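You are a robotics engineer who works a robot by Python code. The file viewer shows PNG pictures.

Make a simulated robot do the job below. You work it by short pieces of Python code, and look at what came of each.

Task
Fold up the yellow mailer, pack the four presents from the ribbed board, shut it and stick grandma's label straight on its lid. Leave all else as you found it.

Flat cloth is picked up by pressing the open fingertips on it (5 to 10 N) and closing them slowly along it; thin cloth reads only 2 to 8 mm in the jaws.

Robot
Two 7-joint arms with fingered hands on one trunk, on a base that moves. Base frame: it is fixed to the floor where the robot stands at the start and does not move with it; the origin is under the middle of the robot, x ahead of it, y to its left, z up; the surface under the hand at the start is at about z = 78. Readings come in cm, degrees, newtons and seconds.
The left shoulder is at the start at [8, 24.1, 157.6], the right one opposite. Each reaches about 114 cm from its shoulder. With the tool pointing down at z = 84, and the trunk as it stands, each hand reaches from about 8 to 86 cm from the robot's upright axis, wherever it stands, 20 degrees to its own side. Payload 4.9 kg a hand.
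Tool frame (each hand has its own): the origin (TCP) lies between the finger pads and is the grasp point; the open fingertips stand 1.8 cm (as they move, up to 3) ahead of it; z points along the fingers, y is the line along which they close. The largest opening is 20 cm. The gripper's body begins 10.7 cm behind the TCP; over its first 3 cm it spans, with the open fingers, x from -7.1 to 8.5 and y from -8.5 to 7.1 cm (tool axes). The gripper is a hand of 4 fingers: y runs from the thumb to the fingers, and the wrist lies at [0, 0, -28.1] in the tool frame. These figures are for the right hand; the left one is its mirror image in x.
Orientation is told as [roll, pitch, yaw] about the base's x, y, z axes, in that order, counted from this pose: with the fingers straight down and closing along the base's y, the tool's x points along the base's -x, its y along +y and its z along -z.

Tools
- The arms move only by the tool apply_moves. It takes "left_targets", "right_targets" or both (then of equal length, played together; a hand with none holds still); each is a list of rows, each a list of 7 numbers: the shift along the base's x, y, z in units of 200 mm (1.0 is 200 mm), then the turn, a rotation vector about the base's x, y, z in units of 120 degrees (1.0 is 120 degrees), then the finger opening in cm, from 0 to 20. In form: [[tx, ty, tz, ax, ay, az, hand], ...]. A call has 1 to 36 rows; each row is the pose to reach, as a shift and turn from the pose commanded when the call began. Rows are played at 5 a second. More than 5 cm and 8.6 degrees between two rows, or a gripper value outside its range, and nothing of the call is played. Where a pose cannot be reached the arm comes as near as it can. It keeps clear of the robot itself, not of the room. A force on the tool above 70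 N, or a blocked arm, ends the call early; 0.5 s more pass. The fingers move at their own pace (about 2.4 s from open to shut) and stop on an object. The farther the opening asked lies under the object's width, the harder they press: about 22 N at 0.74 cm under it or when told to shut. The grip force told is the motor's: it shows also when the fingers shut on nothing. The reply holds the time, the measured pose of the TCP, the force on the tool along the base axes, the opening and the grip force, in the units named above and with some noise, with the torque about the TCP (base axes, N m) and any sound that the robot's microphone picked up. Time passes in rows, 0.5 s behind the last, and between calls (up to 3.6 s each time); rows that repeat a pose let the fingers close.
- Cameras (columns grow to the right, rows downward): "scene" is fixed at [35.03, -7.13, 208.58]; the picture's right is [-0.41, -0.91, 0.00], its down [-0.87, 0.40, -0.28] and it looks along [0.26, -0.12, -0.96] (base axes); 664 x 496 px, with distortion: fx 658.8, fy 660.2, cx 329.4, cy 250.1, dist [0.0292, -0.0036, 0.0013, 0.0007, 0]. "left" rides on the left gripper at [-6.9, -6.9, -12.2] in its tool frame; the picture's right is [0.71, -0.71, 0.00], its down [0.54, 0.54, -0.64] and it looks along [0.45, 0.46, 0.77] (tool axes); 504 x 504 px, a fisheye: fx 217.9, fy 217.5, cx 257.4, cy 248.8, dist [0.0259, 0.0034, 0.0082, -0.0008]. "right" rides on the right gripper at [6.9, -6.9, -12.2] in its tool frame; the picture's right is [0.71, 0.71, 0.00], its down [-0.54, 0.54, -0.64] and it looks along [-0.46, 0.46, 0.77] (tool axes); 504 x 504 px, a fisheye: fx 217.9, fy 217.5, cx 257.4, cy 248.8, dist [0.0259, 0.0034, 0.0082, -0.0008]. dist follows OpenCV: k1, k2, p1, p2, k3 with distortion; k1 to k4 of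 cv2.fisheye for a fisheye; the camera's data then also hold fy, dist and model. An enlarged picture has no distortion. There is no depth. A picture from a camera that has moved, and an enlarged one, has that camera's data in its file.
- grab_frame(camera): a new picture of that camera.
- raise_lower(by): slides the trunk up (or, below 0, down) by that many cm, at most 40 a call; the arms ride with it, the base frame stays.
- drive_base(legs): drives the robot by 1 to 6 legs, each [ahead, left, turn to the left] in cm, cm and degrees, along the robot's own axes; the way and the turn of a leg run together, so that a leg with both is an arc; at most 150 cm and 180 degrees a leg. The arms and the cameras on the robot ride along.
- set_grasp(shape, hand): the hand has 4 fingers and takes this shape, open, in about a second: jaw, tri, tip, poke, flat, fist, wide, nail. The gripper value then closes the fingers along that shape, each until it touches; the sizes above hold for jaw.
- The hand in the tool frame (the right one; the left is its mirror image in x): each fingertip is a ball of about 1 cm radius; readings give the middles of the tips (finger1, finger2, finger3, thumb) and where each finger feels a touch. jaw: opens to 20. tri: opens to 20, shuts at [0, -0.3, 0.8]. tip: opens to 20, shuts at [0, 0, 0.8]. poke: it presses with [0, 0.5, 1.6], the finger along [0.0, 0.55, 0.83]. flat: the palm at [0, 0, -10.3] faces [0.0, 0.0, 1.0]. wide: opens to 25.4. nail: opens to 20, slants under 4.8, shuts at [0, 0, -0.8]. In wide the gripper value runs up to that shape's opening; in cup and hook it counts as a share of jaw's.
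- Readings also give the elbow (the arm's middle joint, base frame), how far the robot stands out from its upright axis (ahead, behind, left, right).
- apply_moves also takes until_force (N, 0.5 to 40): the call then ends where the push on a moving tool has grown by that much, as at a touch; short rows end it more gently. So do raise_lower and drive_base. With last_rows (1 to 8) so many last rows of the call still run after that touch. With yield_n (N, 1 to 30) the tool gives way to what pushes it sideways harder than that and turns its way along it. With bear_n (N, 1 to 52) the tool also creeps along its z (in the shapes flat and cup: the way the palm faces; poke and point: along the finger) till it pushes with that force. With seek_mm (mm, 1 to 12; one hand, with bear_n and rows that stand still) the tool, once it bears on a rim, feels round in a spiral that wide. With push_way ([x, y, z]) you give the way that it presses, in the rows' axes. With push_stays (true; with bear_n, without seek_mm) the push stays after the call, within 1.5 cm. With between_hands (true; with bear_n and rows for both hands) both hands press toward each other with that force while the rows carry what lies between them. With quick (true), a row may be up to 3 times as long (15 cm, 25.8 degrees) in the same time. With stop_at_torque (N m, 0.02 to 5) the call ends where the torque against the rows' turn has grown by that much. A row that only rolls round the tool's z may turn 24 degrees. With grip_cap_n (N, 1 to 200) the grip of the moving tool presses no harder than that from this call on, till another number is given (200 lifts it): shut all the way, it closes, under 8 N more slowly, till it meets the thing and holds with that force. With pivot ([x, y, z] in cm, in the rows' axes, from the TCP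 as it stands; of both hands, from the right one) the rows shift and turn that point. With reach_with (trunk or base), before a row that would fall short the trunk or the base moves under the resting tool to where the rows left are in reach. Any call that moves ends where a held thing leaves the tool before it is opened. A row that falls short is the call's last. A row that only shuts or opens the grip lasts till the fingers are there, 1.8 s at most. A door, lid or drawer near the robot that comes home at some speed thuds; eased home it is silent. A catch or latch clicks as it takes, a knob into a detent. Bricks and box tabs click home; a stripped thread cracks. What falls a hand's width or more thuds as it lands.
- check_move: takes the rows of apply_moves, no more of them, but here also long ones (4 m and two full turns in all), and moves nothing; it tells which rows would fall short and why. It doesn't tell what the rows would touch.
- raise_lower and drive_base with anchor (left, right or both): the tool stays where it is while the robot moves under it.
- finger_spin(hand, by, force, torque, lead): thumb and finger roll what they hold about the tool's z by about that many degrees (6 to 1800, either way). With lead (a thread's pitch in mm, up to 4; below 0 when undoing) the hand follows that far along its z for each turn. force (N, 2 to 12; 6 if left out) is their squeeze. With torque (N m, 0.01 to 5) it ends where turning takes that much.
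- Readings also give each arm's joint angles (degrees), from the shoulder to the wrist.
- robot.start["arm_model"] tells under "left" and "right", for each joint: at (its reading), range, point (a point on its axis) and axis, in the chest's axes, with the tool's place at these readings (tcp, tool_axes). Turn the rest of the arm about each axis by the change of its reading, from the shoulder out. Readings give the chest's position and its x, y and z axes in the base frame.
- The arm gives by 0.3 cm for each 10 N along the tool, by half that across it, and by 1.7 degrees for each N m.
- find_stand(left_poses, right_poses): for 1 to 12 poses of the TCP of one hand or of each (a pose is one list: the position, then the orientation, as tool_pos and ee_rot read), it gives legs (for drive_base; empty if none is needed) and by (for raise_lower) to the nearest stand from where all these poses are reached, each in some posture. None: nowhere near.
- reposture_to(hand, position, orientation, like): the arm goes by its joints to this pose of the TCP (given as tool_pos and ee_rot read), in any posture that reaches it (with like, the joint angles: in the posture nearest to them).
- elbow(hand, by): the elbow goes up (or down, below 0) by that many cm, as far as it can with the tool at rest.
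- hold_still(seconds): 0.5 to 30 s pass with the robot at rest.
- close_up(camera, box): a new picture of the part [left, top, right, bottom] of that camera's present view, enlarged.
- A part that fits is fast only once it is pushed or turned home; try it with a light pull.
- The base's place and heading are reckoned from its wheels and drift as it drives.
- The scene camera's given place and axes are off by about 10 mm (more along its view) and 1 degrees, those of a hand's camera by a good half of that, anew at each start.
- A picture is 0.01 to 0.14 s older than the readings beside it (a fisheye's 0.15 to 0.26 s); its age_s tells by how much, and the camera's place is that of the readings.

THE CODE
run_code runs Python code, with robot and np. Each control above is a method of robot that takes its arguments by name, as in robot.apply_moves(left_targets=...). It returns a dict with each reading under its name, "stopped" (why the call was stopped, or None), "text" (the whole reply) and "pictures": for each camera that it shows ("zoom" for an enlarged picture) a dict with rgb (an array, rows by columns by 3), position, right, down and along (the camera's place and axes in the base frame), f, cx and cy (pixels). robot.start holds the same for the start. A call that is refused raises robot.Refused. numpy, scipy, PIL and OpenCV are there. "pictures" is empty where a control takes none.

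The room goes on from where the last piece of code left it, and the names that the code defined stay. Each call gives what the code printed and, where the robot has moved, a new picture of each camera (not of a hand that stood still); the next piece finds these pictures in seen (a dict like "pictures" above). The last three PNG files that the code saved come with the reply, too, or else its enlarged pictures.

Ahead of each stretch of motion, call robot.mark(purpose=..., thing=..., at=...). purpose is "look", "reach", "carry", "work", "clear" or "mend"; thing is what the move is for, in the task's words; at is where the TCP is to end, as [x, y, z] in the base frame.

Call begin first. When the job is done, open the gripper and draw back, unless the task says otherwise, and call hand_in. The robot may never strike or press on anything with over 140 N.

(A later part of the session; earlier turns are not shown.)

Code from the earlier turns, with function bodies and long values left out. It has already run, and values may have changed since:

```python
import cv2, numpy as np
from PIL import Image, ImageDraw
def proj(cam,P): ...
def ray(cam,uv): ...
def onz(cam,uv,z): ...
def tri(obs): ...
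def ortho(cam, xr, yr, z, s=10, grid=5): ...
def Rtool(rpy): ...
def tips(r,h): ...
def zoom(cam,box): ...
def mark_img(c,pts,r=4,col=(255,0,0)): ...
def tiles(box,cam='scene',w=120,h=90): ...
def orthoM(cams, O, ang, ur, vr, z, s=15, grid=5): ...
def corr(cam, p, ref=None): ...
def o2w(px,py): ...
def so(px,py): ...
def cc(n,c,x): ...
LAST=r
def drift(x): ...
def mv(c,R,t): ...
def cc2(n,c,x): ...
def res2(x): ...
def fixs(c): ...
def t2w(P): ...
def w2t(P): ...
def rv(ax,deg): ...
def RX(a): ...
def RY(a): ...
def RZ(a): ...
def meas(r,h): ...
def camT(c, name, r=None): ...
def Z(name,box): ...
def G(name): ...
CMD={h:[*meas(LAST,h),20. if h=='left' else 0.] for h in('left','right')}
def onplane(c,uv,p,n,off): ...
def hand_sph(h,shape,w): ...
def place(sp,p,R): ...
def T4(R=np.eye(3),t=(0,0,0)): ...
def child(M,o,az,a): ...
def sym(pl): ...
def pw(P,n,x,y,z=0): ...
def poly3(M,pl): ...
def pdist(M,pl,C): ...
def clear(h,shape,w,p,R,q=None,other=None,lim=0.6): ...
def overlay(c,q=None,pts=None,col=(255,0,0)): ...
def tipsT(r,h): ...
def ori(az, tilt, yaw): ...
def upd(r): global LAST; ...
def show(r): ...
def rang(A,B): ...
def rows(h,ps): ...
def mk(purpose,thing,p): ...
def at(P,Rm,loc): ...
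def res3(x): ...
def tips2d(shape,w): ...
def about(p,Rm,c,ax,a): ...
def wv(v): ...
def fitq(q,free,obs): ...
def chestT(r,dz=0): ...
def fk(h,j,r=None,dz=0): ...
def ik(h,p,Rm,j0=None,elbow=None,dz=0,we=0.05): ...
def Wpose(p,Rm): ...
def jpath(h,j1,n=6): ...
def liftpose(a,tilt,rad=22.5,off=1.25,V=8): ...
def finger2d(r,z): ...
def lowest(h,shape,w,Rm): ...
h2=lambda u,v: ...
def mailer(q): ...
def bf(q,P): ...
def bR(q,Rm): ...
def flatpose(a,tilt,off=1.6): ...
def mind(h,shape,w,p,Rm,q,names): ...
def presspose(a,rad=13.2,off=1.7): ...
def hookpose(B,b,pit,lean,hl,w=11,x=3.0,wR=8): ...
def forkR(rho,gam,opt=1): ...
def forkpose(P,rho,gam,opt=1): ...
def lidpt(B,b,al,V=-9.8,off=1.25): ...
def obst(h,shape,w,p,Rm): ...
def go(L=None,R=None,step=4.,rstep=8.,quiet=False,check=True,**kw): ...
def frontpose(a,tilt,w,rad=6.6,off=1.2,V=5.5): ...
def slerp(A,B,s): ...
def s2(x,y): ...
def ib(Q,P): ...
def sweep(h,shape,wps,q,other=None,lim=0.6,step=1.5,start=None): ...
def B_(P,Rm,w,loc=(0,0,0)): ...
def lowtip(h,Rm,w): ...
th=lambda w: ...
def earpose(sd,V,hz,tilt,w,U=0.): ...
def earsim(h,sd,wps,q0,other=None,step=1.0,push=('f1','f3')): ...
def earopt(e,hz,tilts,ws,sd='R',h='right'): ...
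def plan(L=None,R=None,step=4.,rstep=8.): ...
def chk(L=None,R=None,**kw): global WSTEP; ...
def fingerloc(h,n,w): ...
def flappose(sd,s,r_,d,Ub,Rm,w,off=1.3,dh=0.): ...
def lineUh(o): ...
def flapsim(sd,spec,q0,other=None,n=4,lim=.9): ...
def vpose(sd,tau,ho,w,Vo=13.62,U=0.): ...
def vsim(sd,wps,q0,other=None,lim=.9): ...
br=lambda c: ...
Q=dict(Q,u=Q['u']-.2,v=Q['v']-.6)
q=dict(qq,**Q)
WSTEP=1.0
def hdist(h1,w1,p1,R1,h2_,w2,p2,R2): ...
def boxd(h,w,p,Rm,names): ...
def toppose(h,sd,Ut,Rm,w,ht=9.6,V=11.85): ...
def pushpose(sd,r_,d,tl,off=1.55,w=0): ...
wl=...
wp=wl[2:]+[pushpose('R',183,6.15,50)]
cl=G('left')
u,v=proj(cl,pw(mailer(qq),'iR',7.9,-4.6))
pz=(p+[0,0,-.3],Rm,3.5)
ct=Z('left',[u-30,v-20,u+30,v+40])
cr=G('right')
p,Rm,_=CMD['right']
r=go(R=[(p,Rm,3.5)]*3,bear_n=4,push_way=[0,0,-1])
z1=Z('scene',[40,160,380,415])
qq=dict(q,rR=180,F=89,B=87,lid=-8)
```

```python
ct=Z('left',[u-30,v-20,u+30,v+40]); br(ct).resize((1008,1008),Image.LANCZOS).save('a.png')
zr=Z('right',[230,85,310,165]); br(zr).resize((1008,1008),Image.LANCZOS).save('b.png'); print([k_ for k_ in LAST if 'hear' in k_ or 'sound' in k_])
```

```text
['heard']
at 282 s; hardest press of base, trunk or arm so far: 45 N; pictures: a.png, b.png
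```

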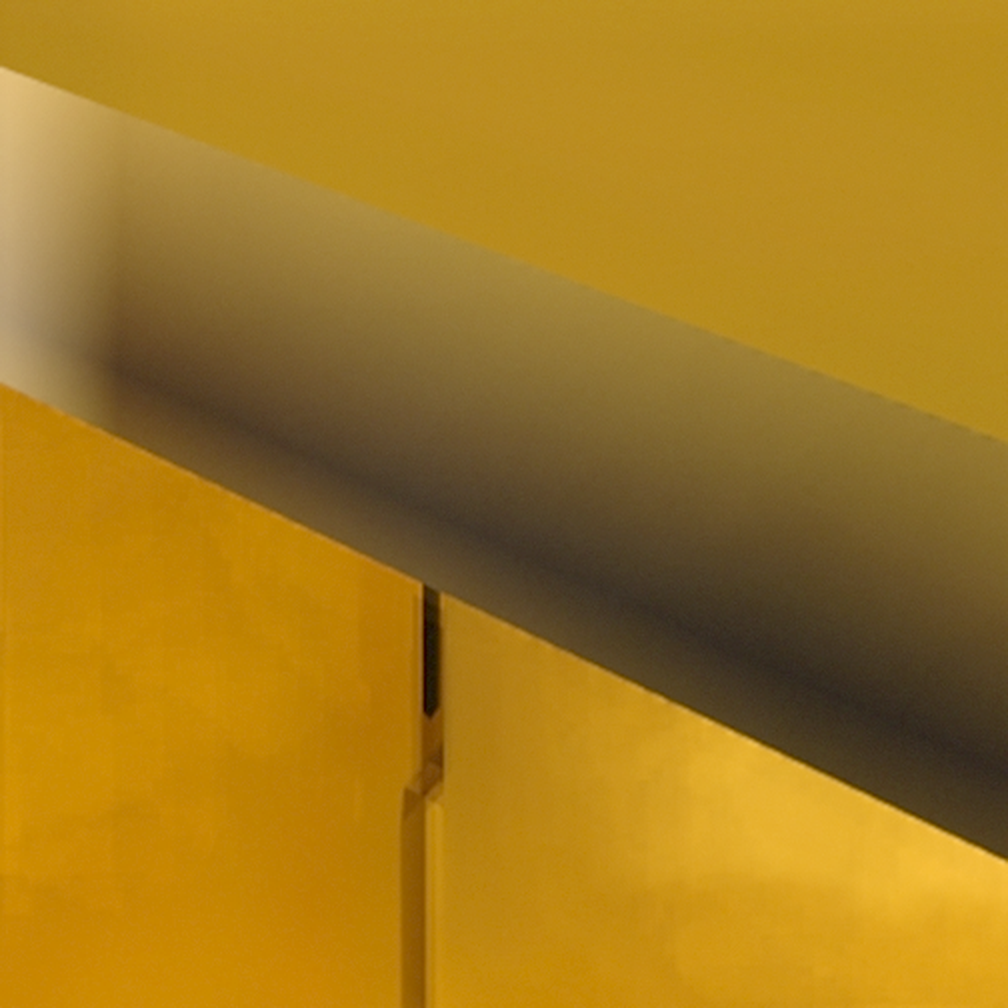

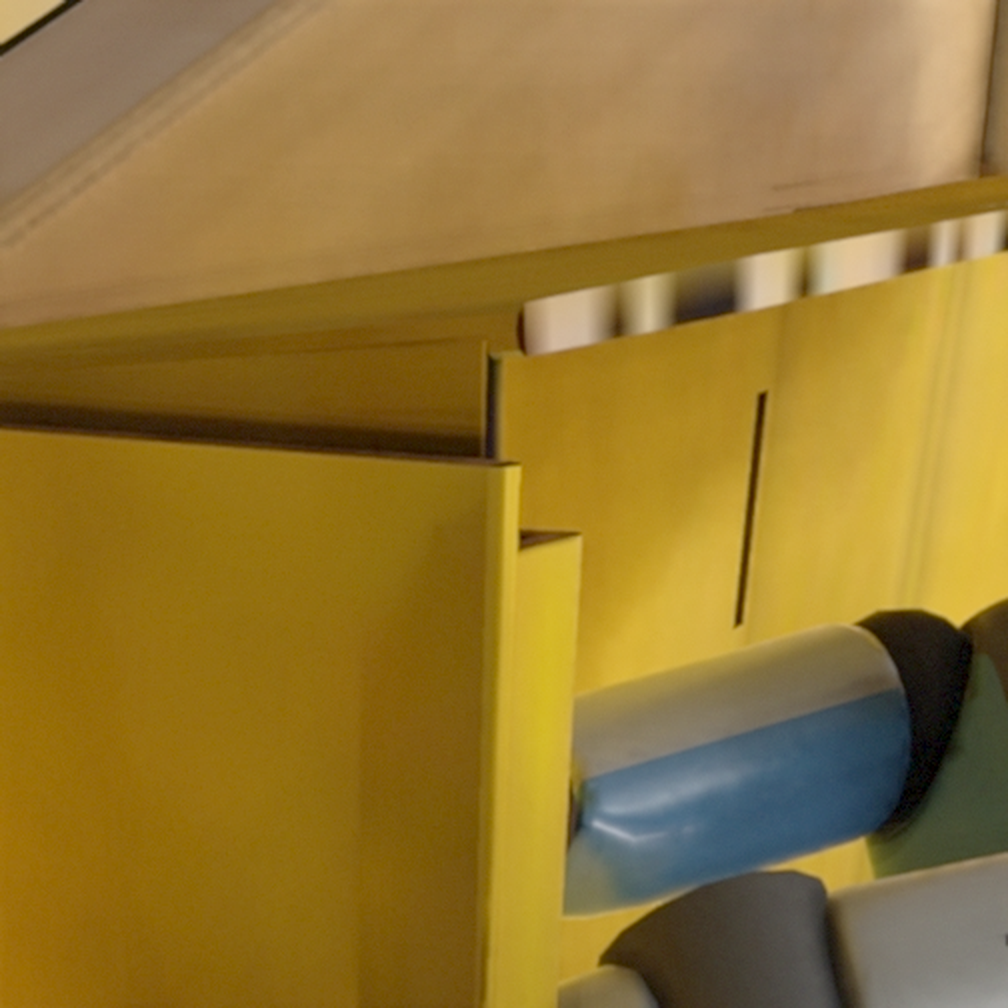

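```python
obs=[(z1,('iL',7.75,-7.42),h2(176,282)),(z1,('iL',7.75,7.42),h2(73,553)),(z1,('base',-4.25,11.83),h2(419,580)),(z1,('sR',0,-8.15),h2(857,765)),(z1,('B',7.87,-12.2),h2(928,417)),(z1,('lid',15.6,-11.4),h2(908,259)),(z1,('lid',15.6,11.4),h2(412,143))]
q=fitq(qq,['u','v','yaw','B','lid','sL'],obs); Q={n:q[n] for n in('u','v','yaw')}
dV=RZ(Q['yaw'])@np.array([0,1.,0]); dU=RZ(Q['yaw'])@np.array([1.,0,0])
pr,Rr,_=CMD['right']; pl_,Rl,_=CMD['left']; print(pr,pl_)
mk('carry','yellow mailer (off the presents)',pr)
r=go(L=[(pl_-.3*dV+[0,0,.15],Rl,0)]*2,R=[(np.array([pr[0],pr[1],8.1]),Rr,3.5)]*2,step=.4)
print(ib(Q,tipsT(r,'left')),ib(Q,tipsT(r,'right')))
ct=Z('left',[u-30,v-20,u+30,v+40]); br(ct).resize((1008,1008),Image.LANCZOS).save('a.png')
```

```text
{'u': -6.46, 'v': 7.52, 'yaw': -16.46, 'B': 87.14, 'lid': -8.15, 'sL': 7.83} rms 1.04
[-10.24  -5.19   7.21] [-9.07 -1.38  2.71]
t 283.2 stopped: None trunk 149.78
left jaw p [-9.04 -1.44  2.74] z [-0.23 -0.73 -0.64] y [ 0.54 -0.65  0.54] F [ 2.8   5.95 -2.4 ] w 0.0 g 21.8 
    j [-38.8, -1.4, 31.7, 88.6, 49.8, -96.2, -53.9] elbow [-43.54  24.    27.15]
right jaw p [-10.21  -5.43   8.21] z [ 0.27  0.83 -0.5 ] y [0.78 0.12 0.61] F [-2.73 -4.52  4.6 ] w 3.48 g 0.0 
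    j [2.5, -20.8, 3.8, 107.7, 61.5, -78.1, -41.9] elbow [-58.64 -23.82  28.43]
  > right_touch: [[1.95, -0.92, 1.34], [-0.99, 2.11, 1.34], [-2.61, 0.59, 1.87], [0.59, -2.75, 1.89]]
  > left joints allow a turn about the tool's z of: [110.0, -220.0]
  > right joints allow a turn about the tool's z of: [110.0, -130.0]
  > hardest press of base, trunk or arm so far: 45 N
[[ -0.7  -10.48   2.69]
 [  0.71 -10.43   2.64]
 [  0.9   -9.51   1.51]
 [ -0.47  -9.62   1.72]] [[ -1.83 -12.2    9.07]
 [  2.3  -12.22   9.1 ]
 [  2.03 -13.83   6.16]
 [ -1.85 -13.74   6.1 ]]
at 283 s; hardest press of base, trunk or arm so far: 45 N; pictures: scene, right, a.png
```

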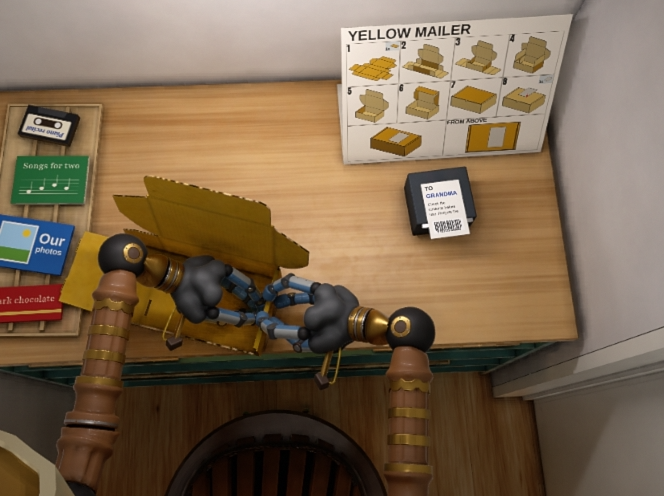

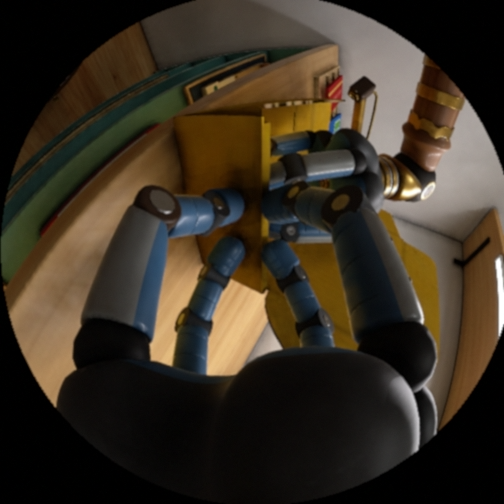

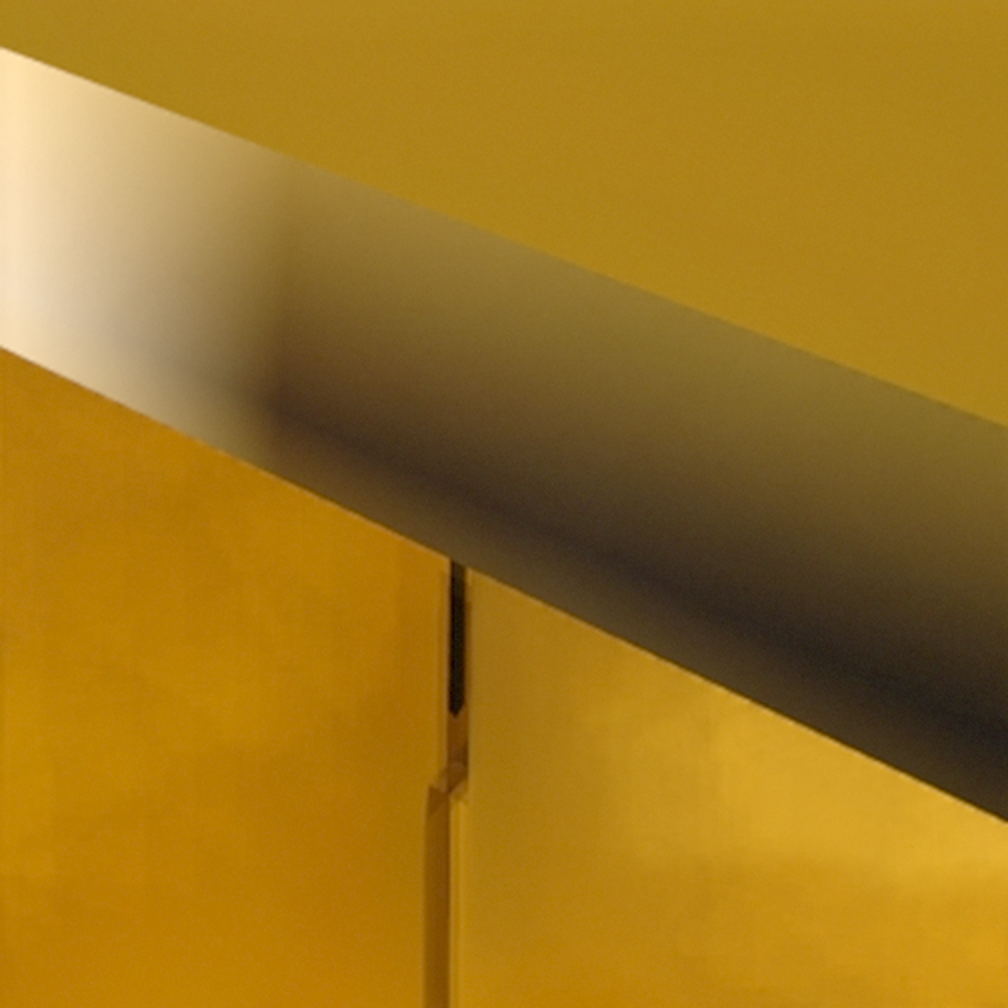

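```python
def carry(h,Qs):
    p,Rm,w=CMD[h]; pb=ib(Q,p); Rb=RZ(-Q['yaw'])@Rm
    return [(bf(x,pb),RZ(x['yaw'])@Rb,w) for x in Qs]
Qs=[dict(u=-7.0,v=3.5,yaw=-15.5),dict(u=-7.0,v=.6,yaw=-11),dict(u=-6.9,v=-.5,yaw=0),dict(u=-6.9,v=-1,yaw=15.5)]
cL,cR=carry('left',Qs),carry('right',Qs); chk(L=cL,R=cR); print(obst('right','jaw',3.5,*cR[-1][:2]),ik('left',*cL[-1][:2]),ik('right',*cR[-1][:2]))
mk('carry','yellow mailer (off the presents)',cR[-1][0])
r=go(L=cL,R=cR,step=1.0,rstep=2.5)
Q=dict(Qs[-1]); q=dict(q,**Q,sL=0)
z1=Z('scene',[60,170,400,425]); overlay(z1,q).resize((1328,996),Image.LANCZOS).save('a.png')
```

```text
every row is in reach
{'disp': 6.2, 'label': 7.1, 'card': 18.6} (array([-41.72,  -7.62,  18.95,  94.3 ,  46.84, -60.32, -21.  ]), np.float64(0.00020298389939294714), array([-47.63,  26.39,  26.99])) (array([  11.28,    8.06,    4.34,   79.04,   54.99, -113.8 ,  -63.24]), np.float64(0.00019856321641371878), array([-36.88, -26.5 ,  28.19]))
t 288.0 stopped: None trunk 149.59
left jaw p [-4.27 -9.98  2.93] z [ 0.19 -0.74 -0.64] y [ 0.8  -0.27  0.54] F [-0.2   5.94  2.3 ] w 0.0 g 22.3 
    j [-43.0, -8.3, 20.2, 95.3, 47.5, -60.7, -21.3] elbow [-47.74  26.63  26.91]
right jaw p [ -3.21 -13.92   8.09] z [-0.21  0.84 -0.5 ] y [0.6  0.51 0.61] F [ 0.63 -6.2  -0.6 ] w 3.51 g 0.1 
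    j [2.0, 7.4, 15.2, 80.5, 53.6, -114.9, -63.7] elbow [-37.19 -25.75  28.  ]
  > right_touch: [-, -, [-2.61, 0.55, 1.87], [0.58, -2.9, 1.92]]
  > left joints allow a turn about the tool's z of: [150.0, -190.0]
  > right joints allow a turn about the tool's z of: [230.0, -110.0]
  > hardest press of base, trunk or arm so far: 45 N
at 288 s; hardest press of base, trunk or arm so far: 45 N; pictures: scene, right, left, a.png
```

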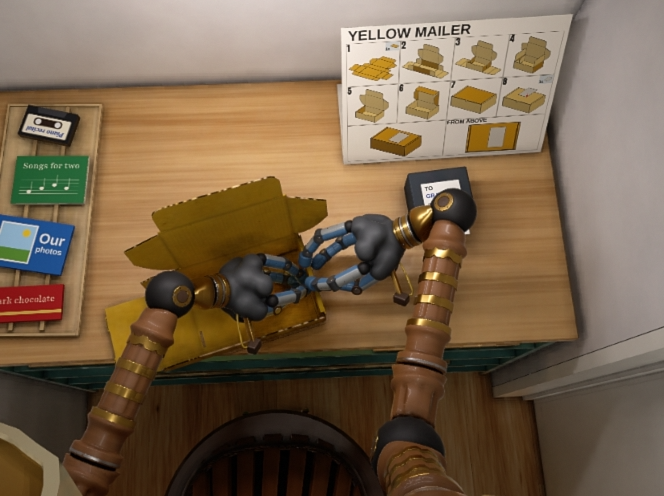

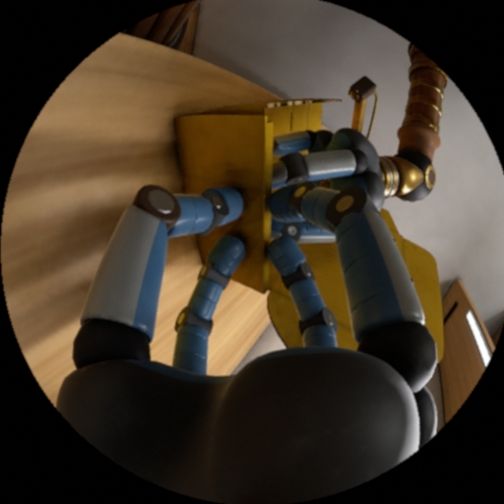

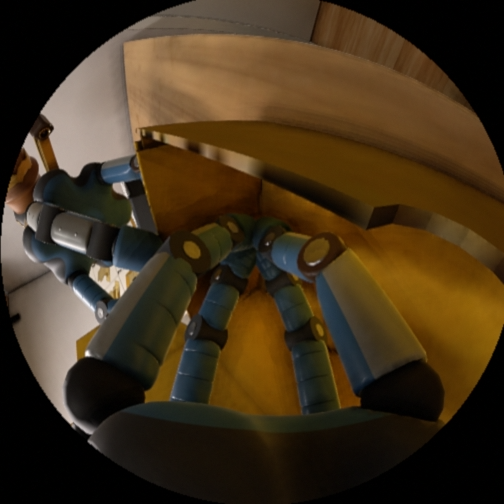

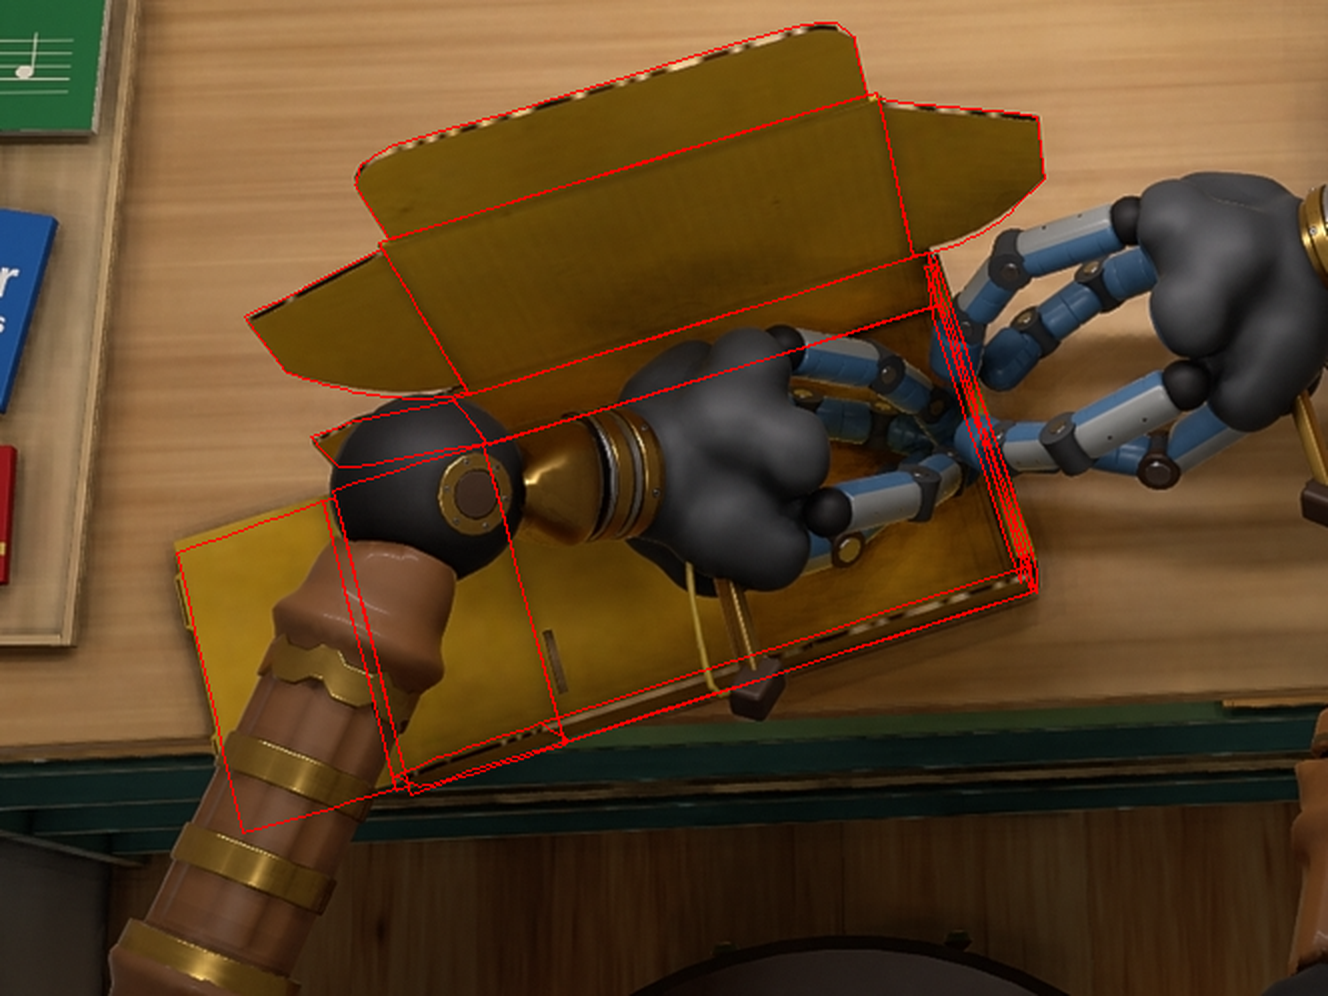

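```python
tp=(0,0,.8)
def sweep2(L,R,q,lim=.8,shapes=('jaw','jaw')):
    global WSTEP; sv={h:list(CMD[h]) for h in CMD}; sw=WSTEP; WSTEP=100
    for i,(a,b) in enumerate(zip(L,R)):
        pl=plan([a],[b],1.5,5); best={}
        for (p1,R1,w1),(p2,R2,w2) in zip(pl['left'],pl['right']):
            qi=q[i] if isinstance(q,list) else q
            for s in ['L:'+x for x in clear('left',shapes[0],w1,p1,R1,qi,('right',shapes[1],w2,p2,R2),lim)]+['R:'+x for x in clear('right',shapes[1],w2,p2,R2,qi,None,lim)]:
                key=s.split('/')[0].split()[0]; v=float(s.split()[-1])
                if key not in best or v<best[key][0]: best[key]=(v,s)
        print(i,[x[1] for x in best.values()]); CMD['left']=list(a); CMD['right']=list(b)
    for h in sv: CMD[h]=sv[h]
    WSTEP=sw
q=dict(q,F=88,eBL=-5,eFL=-2)
Lw=[B_([0,-8.5,4],ori(-90,48,-135),0,tp),B_([0,0,10],ori(-90,35,-145),3.5,tp),B_([-2,12,11.5],ori(-90,15,-160),9,tp),B_([-3,22,10.5],ori(-90,2,-172),14.5,tp),B_([-1,24,6],ori(0,0,-180),20,tp),earpose('L',23,2.1,0,20,U=-.3)]
Rw=[vpose('R',60,7.4,3.5,Vo=14.3),B_([0,-12.3,11.5],ori(90,45,-45),3.5,tp),B_([0,-6,10.8],ori(90,15,-45),3.5,tp),B_([0,-5,6],ori(90,1,-45),3.5,tp),B_([0,-5,2.6],ori(0,0,-45),3.5,tp),B_([0,-5,1.75],ori(0,0,-45),3.5,tp)]
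sweep2(Lw,Rw,q); chk(L=Lw,R=Rw); print(ik('left',*Lw[-1][:2]),ik('right',*Rw[-1][:2]))
```

```text
0 ['L:hand f21/f2tip 2.2', 'R:eFR/thtip 0.7', 'R:sR/thtip 0.5']
1 ['R:sR/f3tip 0.7', 'R:tR/f3tip 0.7']
2 []
3 []
4 ['R:tR/f31 0.6', 'R:iR/f31 0.6']
5 ['R:tR/f31 0.5', 'R:iR/f31 0.5', 'R:table/f1tip 0.7', 'R:base/f1tip 0.6']
every row is in reach
(array([-59.16, -21.87,  39.25, 115.82,  13.79, -98.36, -50.49]), np.float64(0.00016890052913052367), array([-51.58,  37.03,  28.95])) (array([ -18.64,   -0.38,   -5.4 ,  101.18,   -0.01, -100.85,  -36.45]), np.float64(0.00018582049423448792), array([-43.3 , -22.66,  26.91]))
at 288 s; hardest press of base, trunk or arm so far: 45 N; pictures: scene
```

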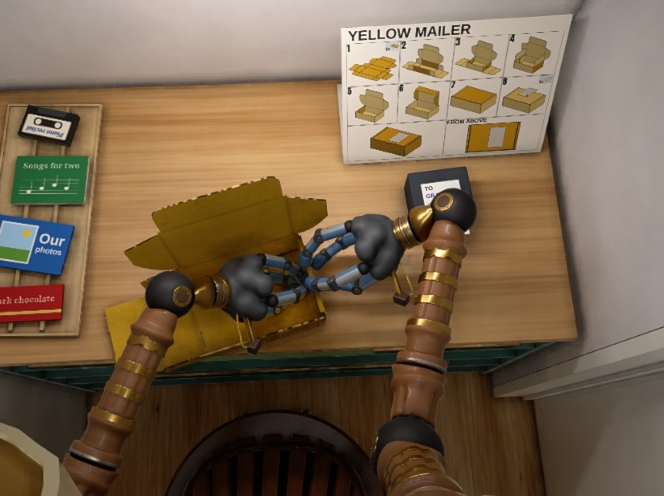

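```python
Rw[3:]=[B_([0,-4.8,6],ori(90,1,-45),3.5,tp),B_([0,-4.8,2.6],ori(0,0,-45),3.5,tp),B_([0,-4.8,1.7],ori(0,0,-45),3.5,tp)]
WSTEP=1.1
mk('reach','yellow mailer (left ears; hold its base)',Lw[-1][0])
r=go(L=Lw,R=Rw,step=[1.2,3,3.5,3,2,1.5],quiet=True); print(r.get('heard'))
p,Rm,_=Rw[-1]; mk('work','yellow mailer (hold its base)',p)
r=go(R=[(p-[0,0,.25],Rm,3.5)]*4,bear_n=28,push_way=[0,0,-1],push_stays=True)
cl=G('left'); cr=G('right'); z1=Z('scene',[60,170,400,425])
overlay(z1,q).resize((1328,996),Image.LANCZOS).save('a.png'); overlay(cl,q).resize((1008,1008),Image.LANCZOS).save('b.png'); overlay(cr,q).resize((1008,1008),Image.LANCZOS).save('c.png')
```

```text
None
t 295.2 stopped: None trunk 149.64
left jaw p [-13.42  21.01   2.84] z [-0.   -0.01 -1.  ] y [ 0.27 -0.96  0.01] F [-0.33 -0.24  0.4 ] w 19.91 g 0.1 
    j [-54.1, -20.7, 36.1, 115.9, 12.4, -98.6, -52.6] elbow [-52.07  35.65  28.42]
right jaw p [-5.69 -5.59  2.18] z [-0.  0. -1.] y [ 0.49  0.87 -0.  ] F [-6.94  0.15 26.5 ] w 3.67 g 0.0 
    j [3.9, -0.4, -28.0, 100.5, 0.0, -100.4, -36.3] elbow [-43.16 -22.89  26.82]
  > left_mean force: [0.36, 0.12, 0.02]
  > right_mean force: [-5.11, 1.63, 25.65]
  > right_still pressing with: 28
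  > right_touch: [[2.49, 0.32, 1.9], [-0.28, 2.49, 1.93], [-2.5, 0.14, 1.82], [-0.23, -2.8, 1.99]]
  > right joints allow a turn about the tool's z of: [200.0, -130.0]
  > hardest press of base, trunk or arm so far: 45 N
at 295 s; hardest press of base, trunk or arm so far: 45 N; pictures: scene, right, left, a.png, b.png, c.png
```

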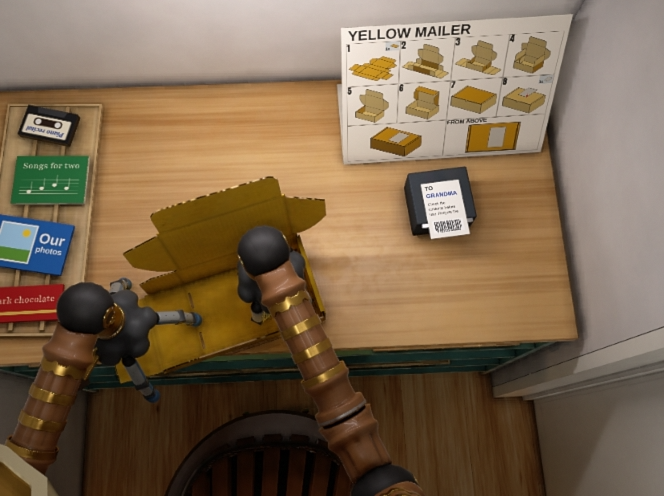

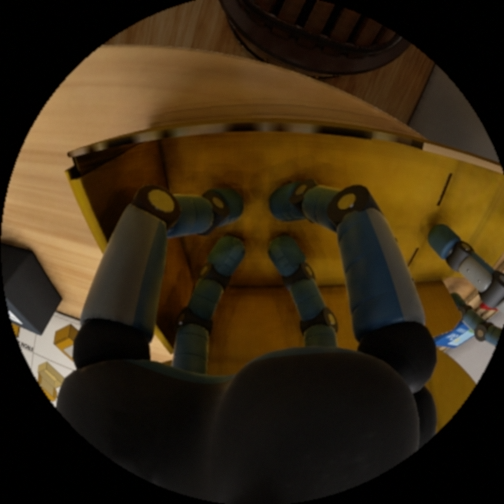

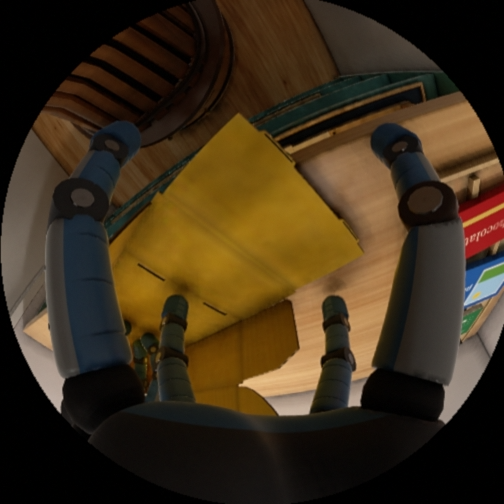

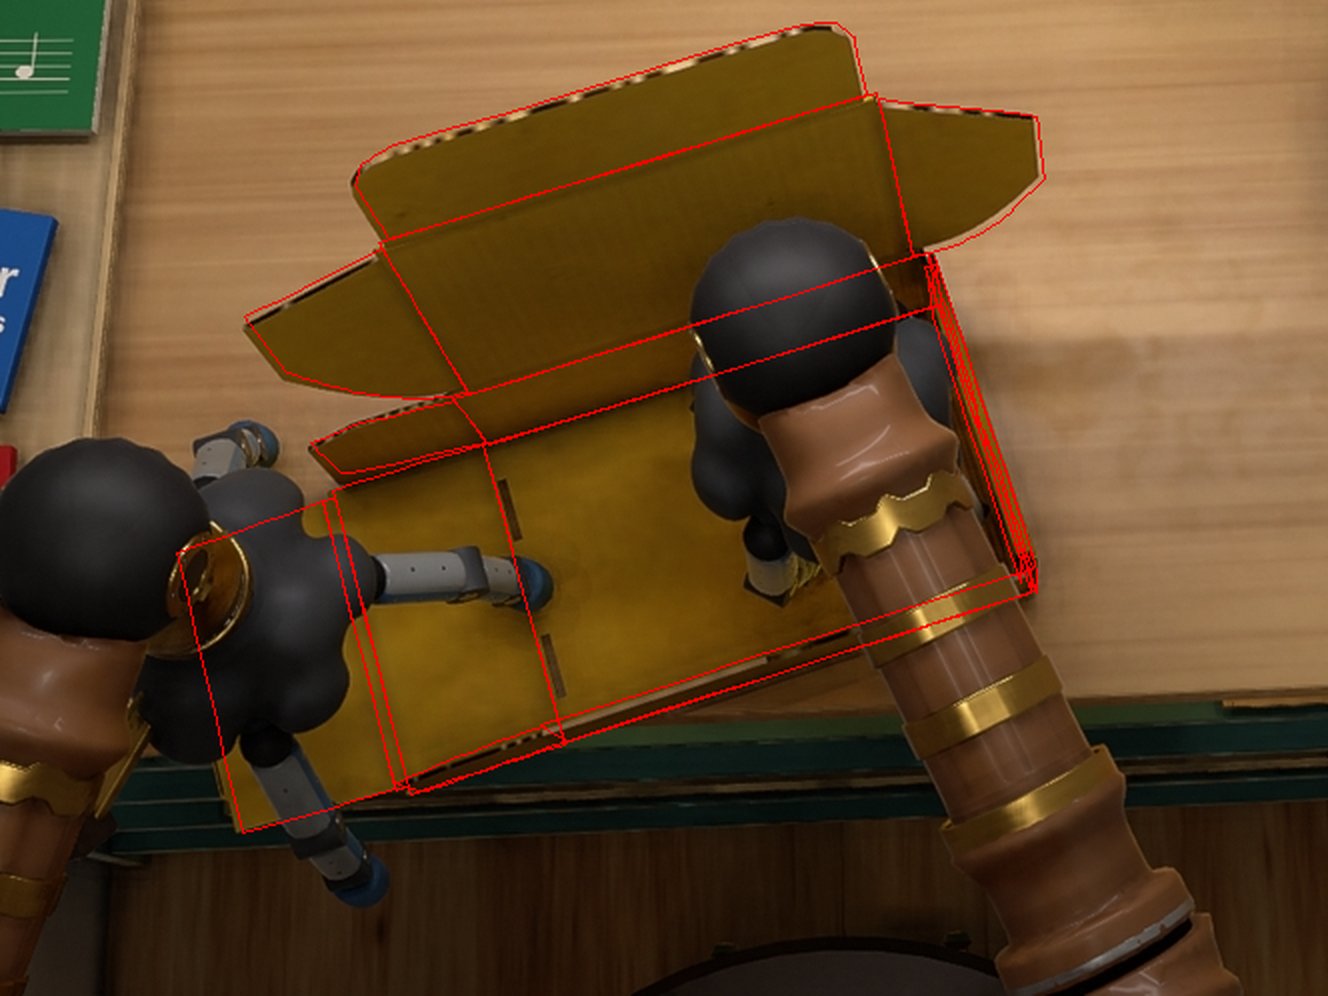

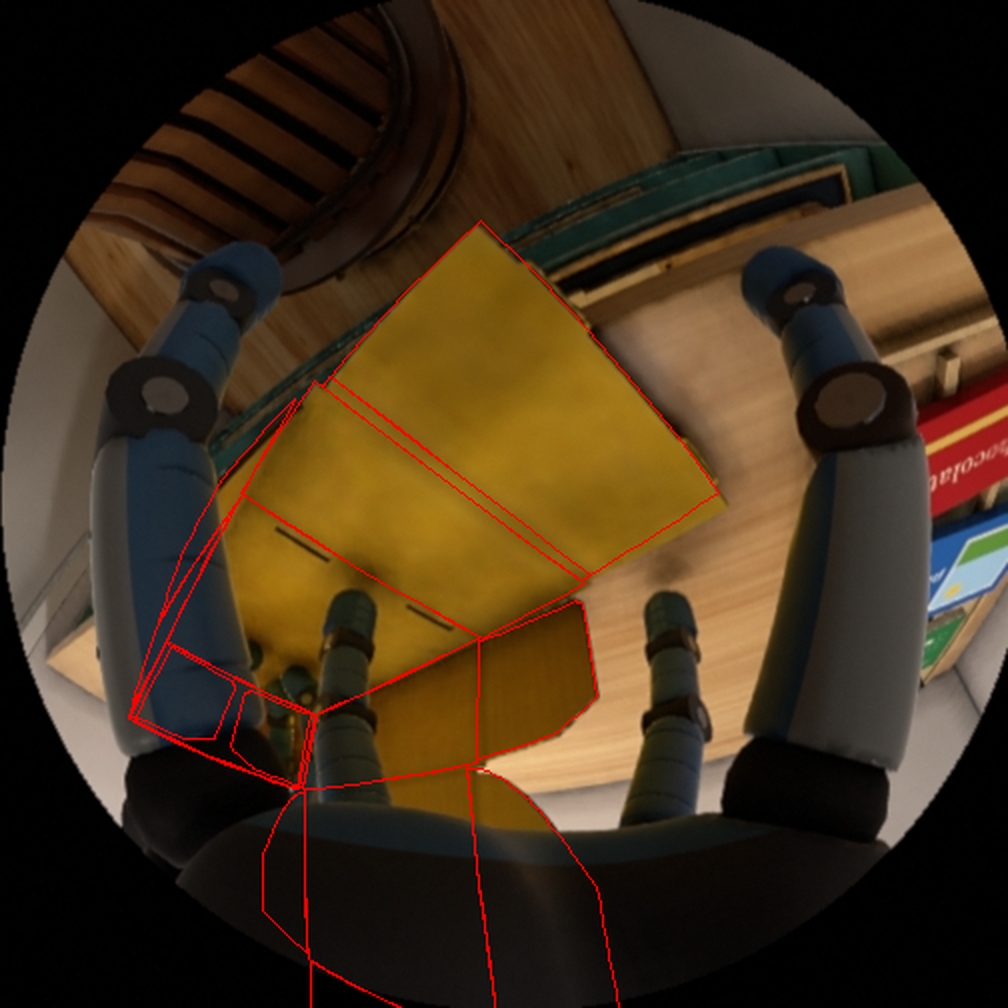

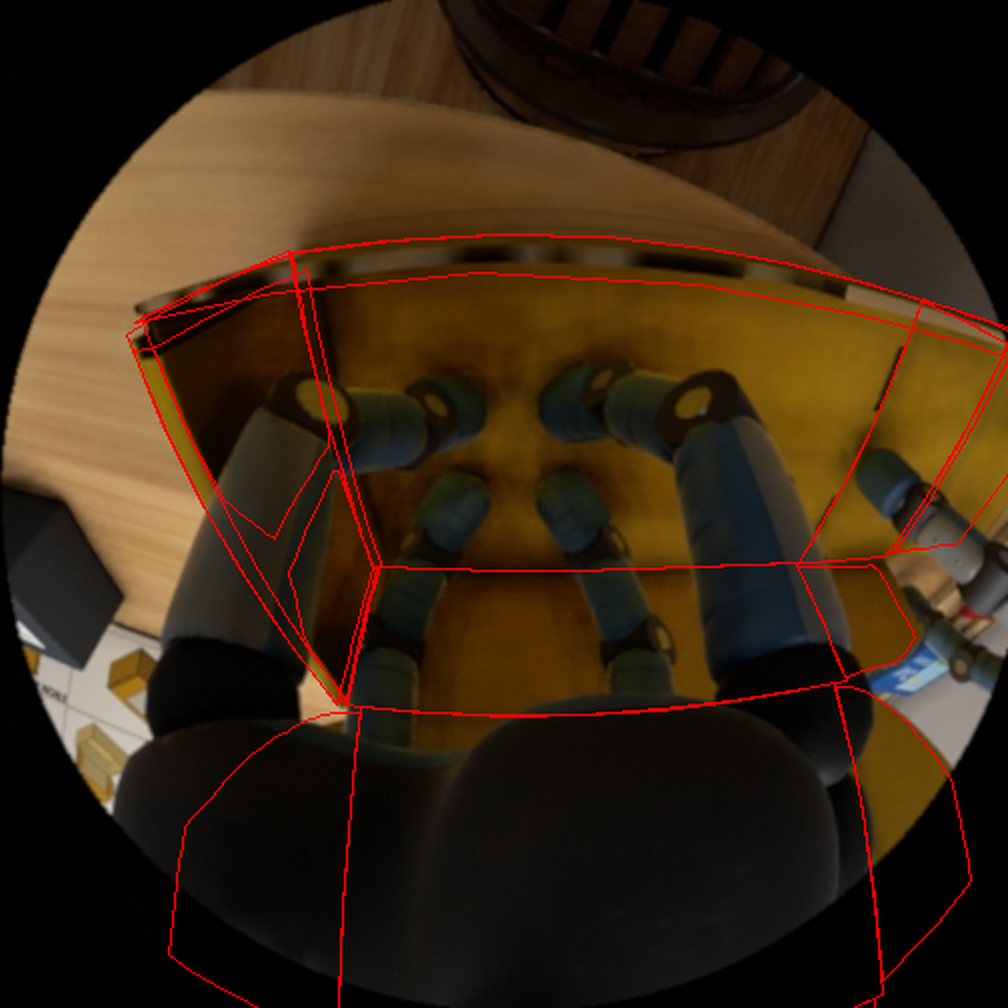

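```python
P=mailer(q); u,v=proj(cl,pw(P,'sL',7.0,-8.05)); zb=Z('left',[u-28,v-28,u+28,v+28]); br(zb).resize((1008,1008),Image.LANCZOS).save('a.png')
u,v=proj(cr,pw(P,'sL',7.0,8.05)); print(u,v); u,v=proj(cr,pw(P,'sL',7.0,-8.05)); print(u,v)
zc=Z('right',[u-30,v-30,u+30,v+30]); br(zc).resize((1008,1008),Image.LANCZOS).save('b.png')
obs=[(cl,('iL',7.75,-7.42),h2(727,507)),(cl,('iL',7.75,7.42),h2(477,224)),(cl,('sL',7.97,8.15),h2(314,380)),(z1,('iL',7.75,7.42),h2(236,832)),(cl,('base',4.25,11.83),h2(429,617)),(cl,('base',-4.25,11.83),h2(302,544)),(z1,('base',4.25,11.83),h2(510,509)),(z1,('base',-4.25,11.83),h2(553,665)),(z1,('sR',0,-8.15),h2(1037,593))]
qf=fitq(q,['u','v','yaw','sL','rL'],obs)
```

```text
502.86868361823883 164.62363963257127
438.5702887306468 278.6986016472576
{'u': -6.85, 'v': -0.92, 'yaw': 15.63, 'sL': 0.21, 'rL': 6.86} rms 0.74
at 295 s; hardest press of base, trunk or arm so far: 45 N; pictures: a.png, b.png
```

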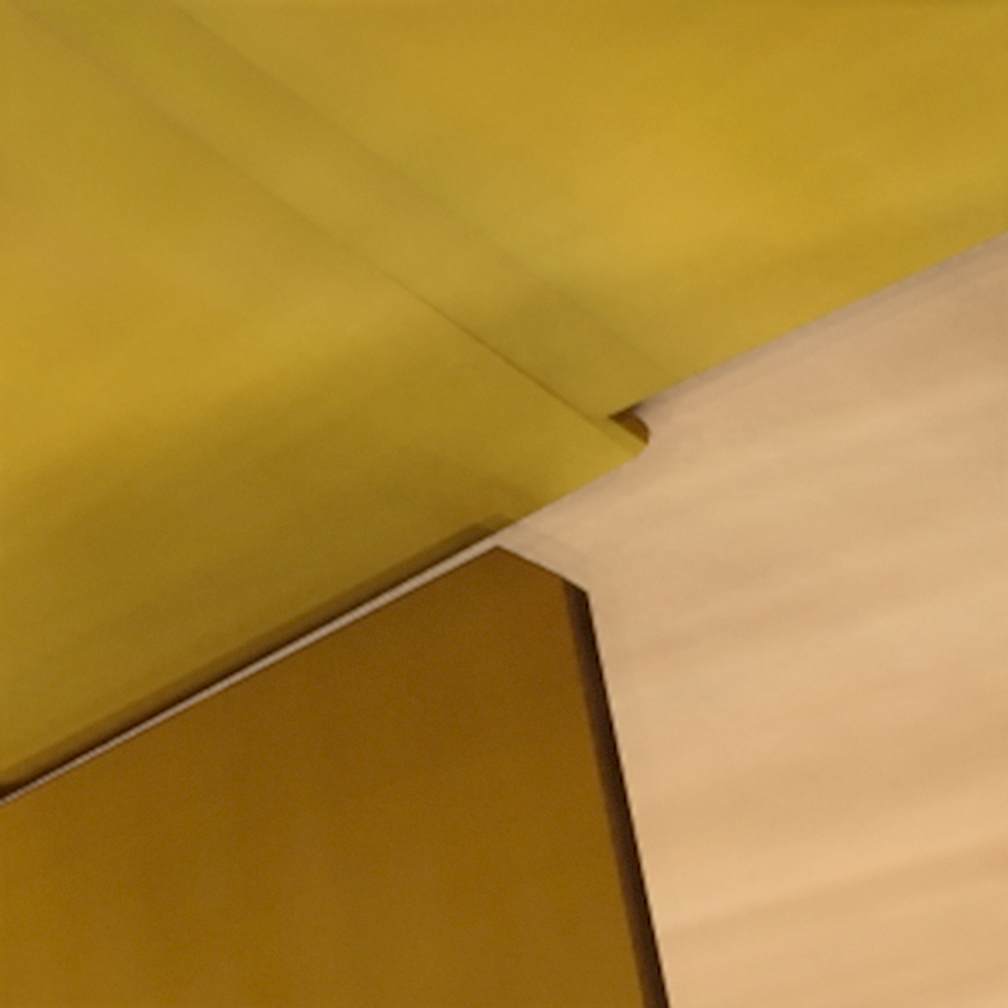

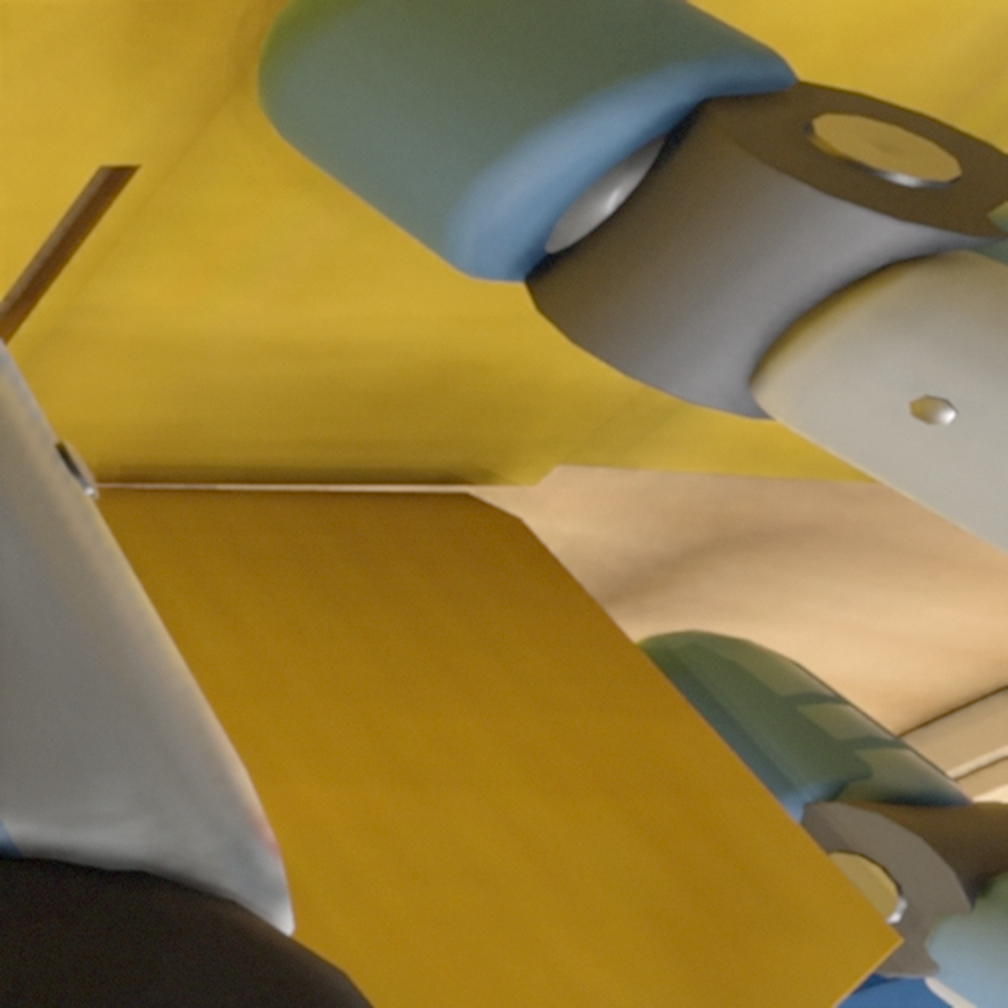

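```python
q=dict(qf); Q={n:q[n] for n in('u','v','yaw')}
pe=earpose('L',17.3,2.3,-1.5,20,U=0)
mk('reach','yellow mailer (left ears)',pe[0])
r=go(L=[earpose('L',21.5,2.45,-1.5,20,U=-.2),pe],step=1.6,quiet=True); print(r.get('left_touch'),ib(Q,tipsT(r,'left')))
mk('work','yellow mailer (left ears)',pe[0])
WSTEP=100
r=go(L=[(pe[0],pe[1],4.5)]*6,grip_cap_n=10)
WSTEP=1.0
print(r['left_fingertips'])
cl=G('left'); overlay(cl,dict(q,eFL=50,eBL=50)).resize((1008,1008),Image.LANCZOS).save('b.png')
```

```text
None [[-10.92  17.39   2.4 ]
 [ -0.07   6.32   2.1 ]
 [ 11.05  17.25   2.3 ]
 [  0.15  28.25   2.7 ]]
t 298.1 stopped: None trunk 149.59
left jaw p [-11.67  15.77   3.15] z [-0.01  0.02 -1.  ] y [ 0.26 -0.96 -0.03] F [0.22 0.52 0.1 ] w 14.12 g 0.0 
    j [-57.8, -14.8, 35.1, 112.8, 7.4, -101.5, -49.8] elbow [-48.97  31.88  27.68]
right jaw p [-5.66 -5.61  2.21] z [-0.  0. -1.] y [0.49 0.87 0.  ] F [-6.13 -0.28 28.7 ] w 3.51 g 0.0 
    j [3.9, -0.4, -28.0, 100.7, -0.1, -100.4, -36.5] elbow [-43.35 -22.47  27.18]
  > left_mean force: [-0.13, -0.11, -0.13]
  > right_mean force: [-5.58, 1.42, 28.29]
  > right_still pressing with: 28
  > right_touch: [[2.56, -0.03, 1.95], [0.0, 2.5, 1.92], [-2.37, 0.01, 1.9], [-0.06, -2.81, 2.02]]
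  > left joints allow a turn about the tool's z of: [150.0, -230.0]
  > hardest press of base, trunk or arm so far: 45 N
[[-8.79, 0.01, 0.75], [0.03, 6.16, 0.76], [8.81, 0.0, 0.8], [0.04, -7.31, 0.85]]
at 298 s; hardest press of base, trunk or arm so far: 45 N; pictures: scene, left, b.png
```

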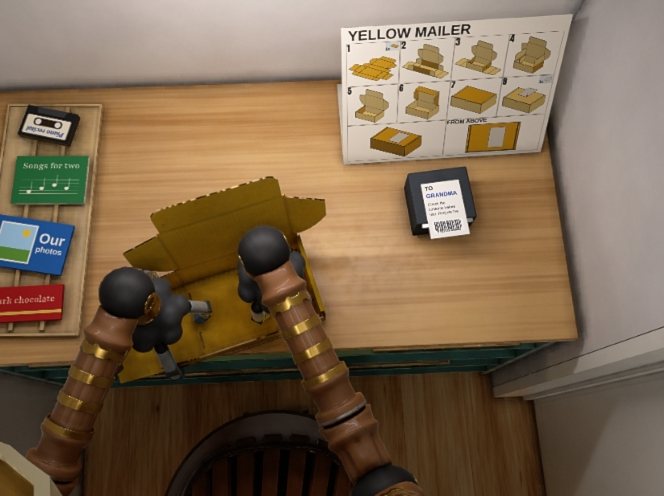

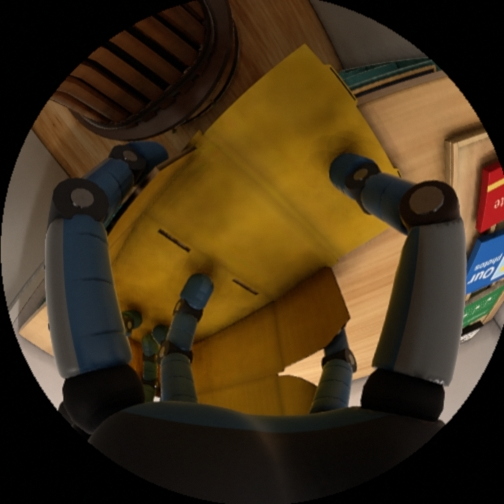

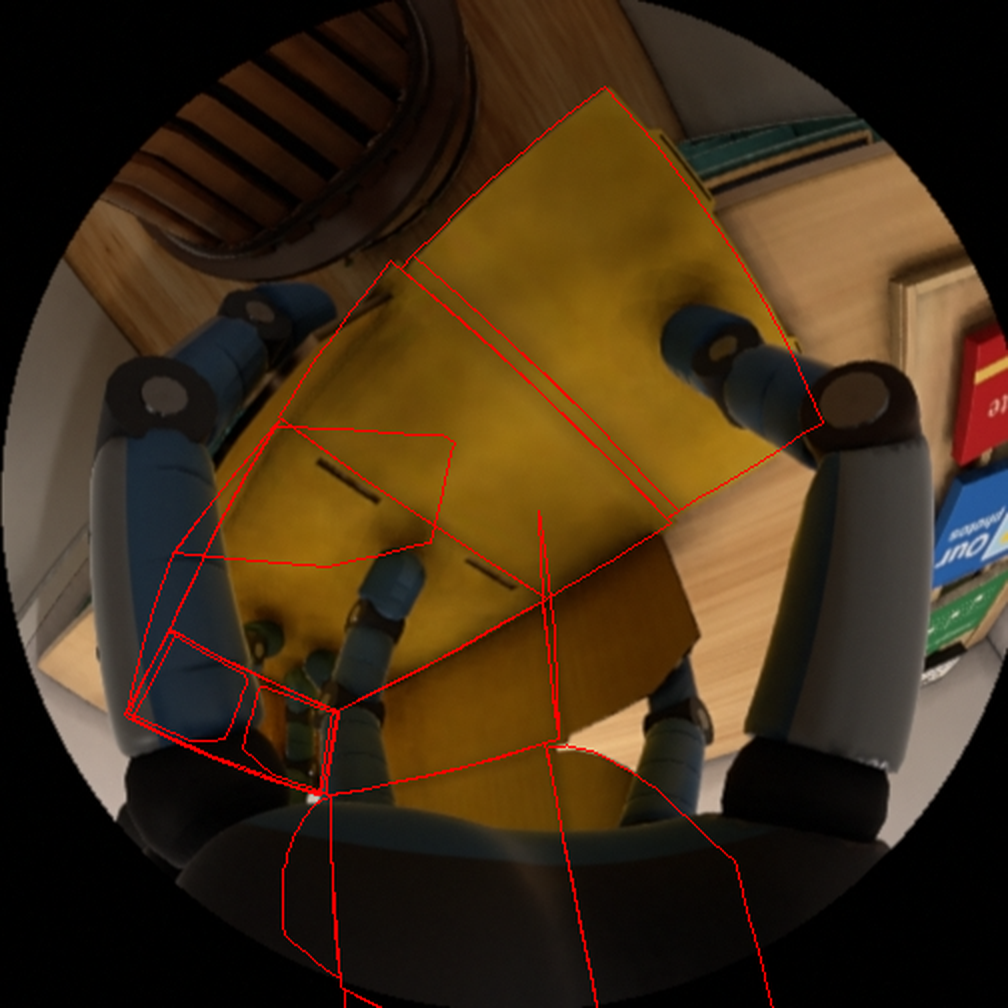

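```python
r=robot.hold_still(seconds=.5); upd(r); print(r['clock'],r['left_fingertips'],r['left_opening'],r['left_grasp_force'],r.get('left_touch'),r['left_mean force'])
cl=G('left'); overlay(cl,dict(q,eFL=50,eBL=50)).resize((1008,1008),Image.LANCZOS).save('b.png')
```

```text
300.6 [[-5.4, -0.02, 0.66], [-0.03, -0.03, 0.1], [5.45, 0.03, 0.66], [-0.03, -1.57, 0.42]] 4.69 9.9 [[-4.74, 0.45, 0.5], None, [4.8, 0.39, 0.56], None] [0.2, 0.11, -0.89]
at 301 s; hardest press of base, trunk or arm so far: 45 N; pictures: scene, left, b.png
```

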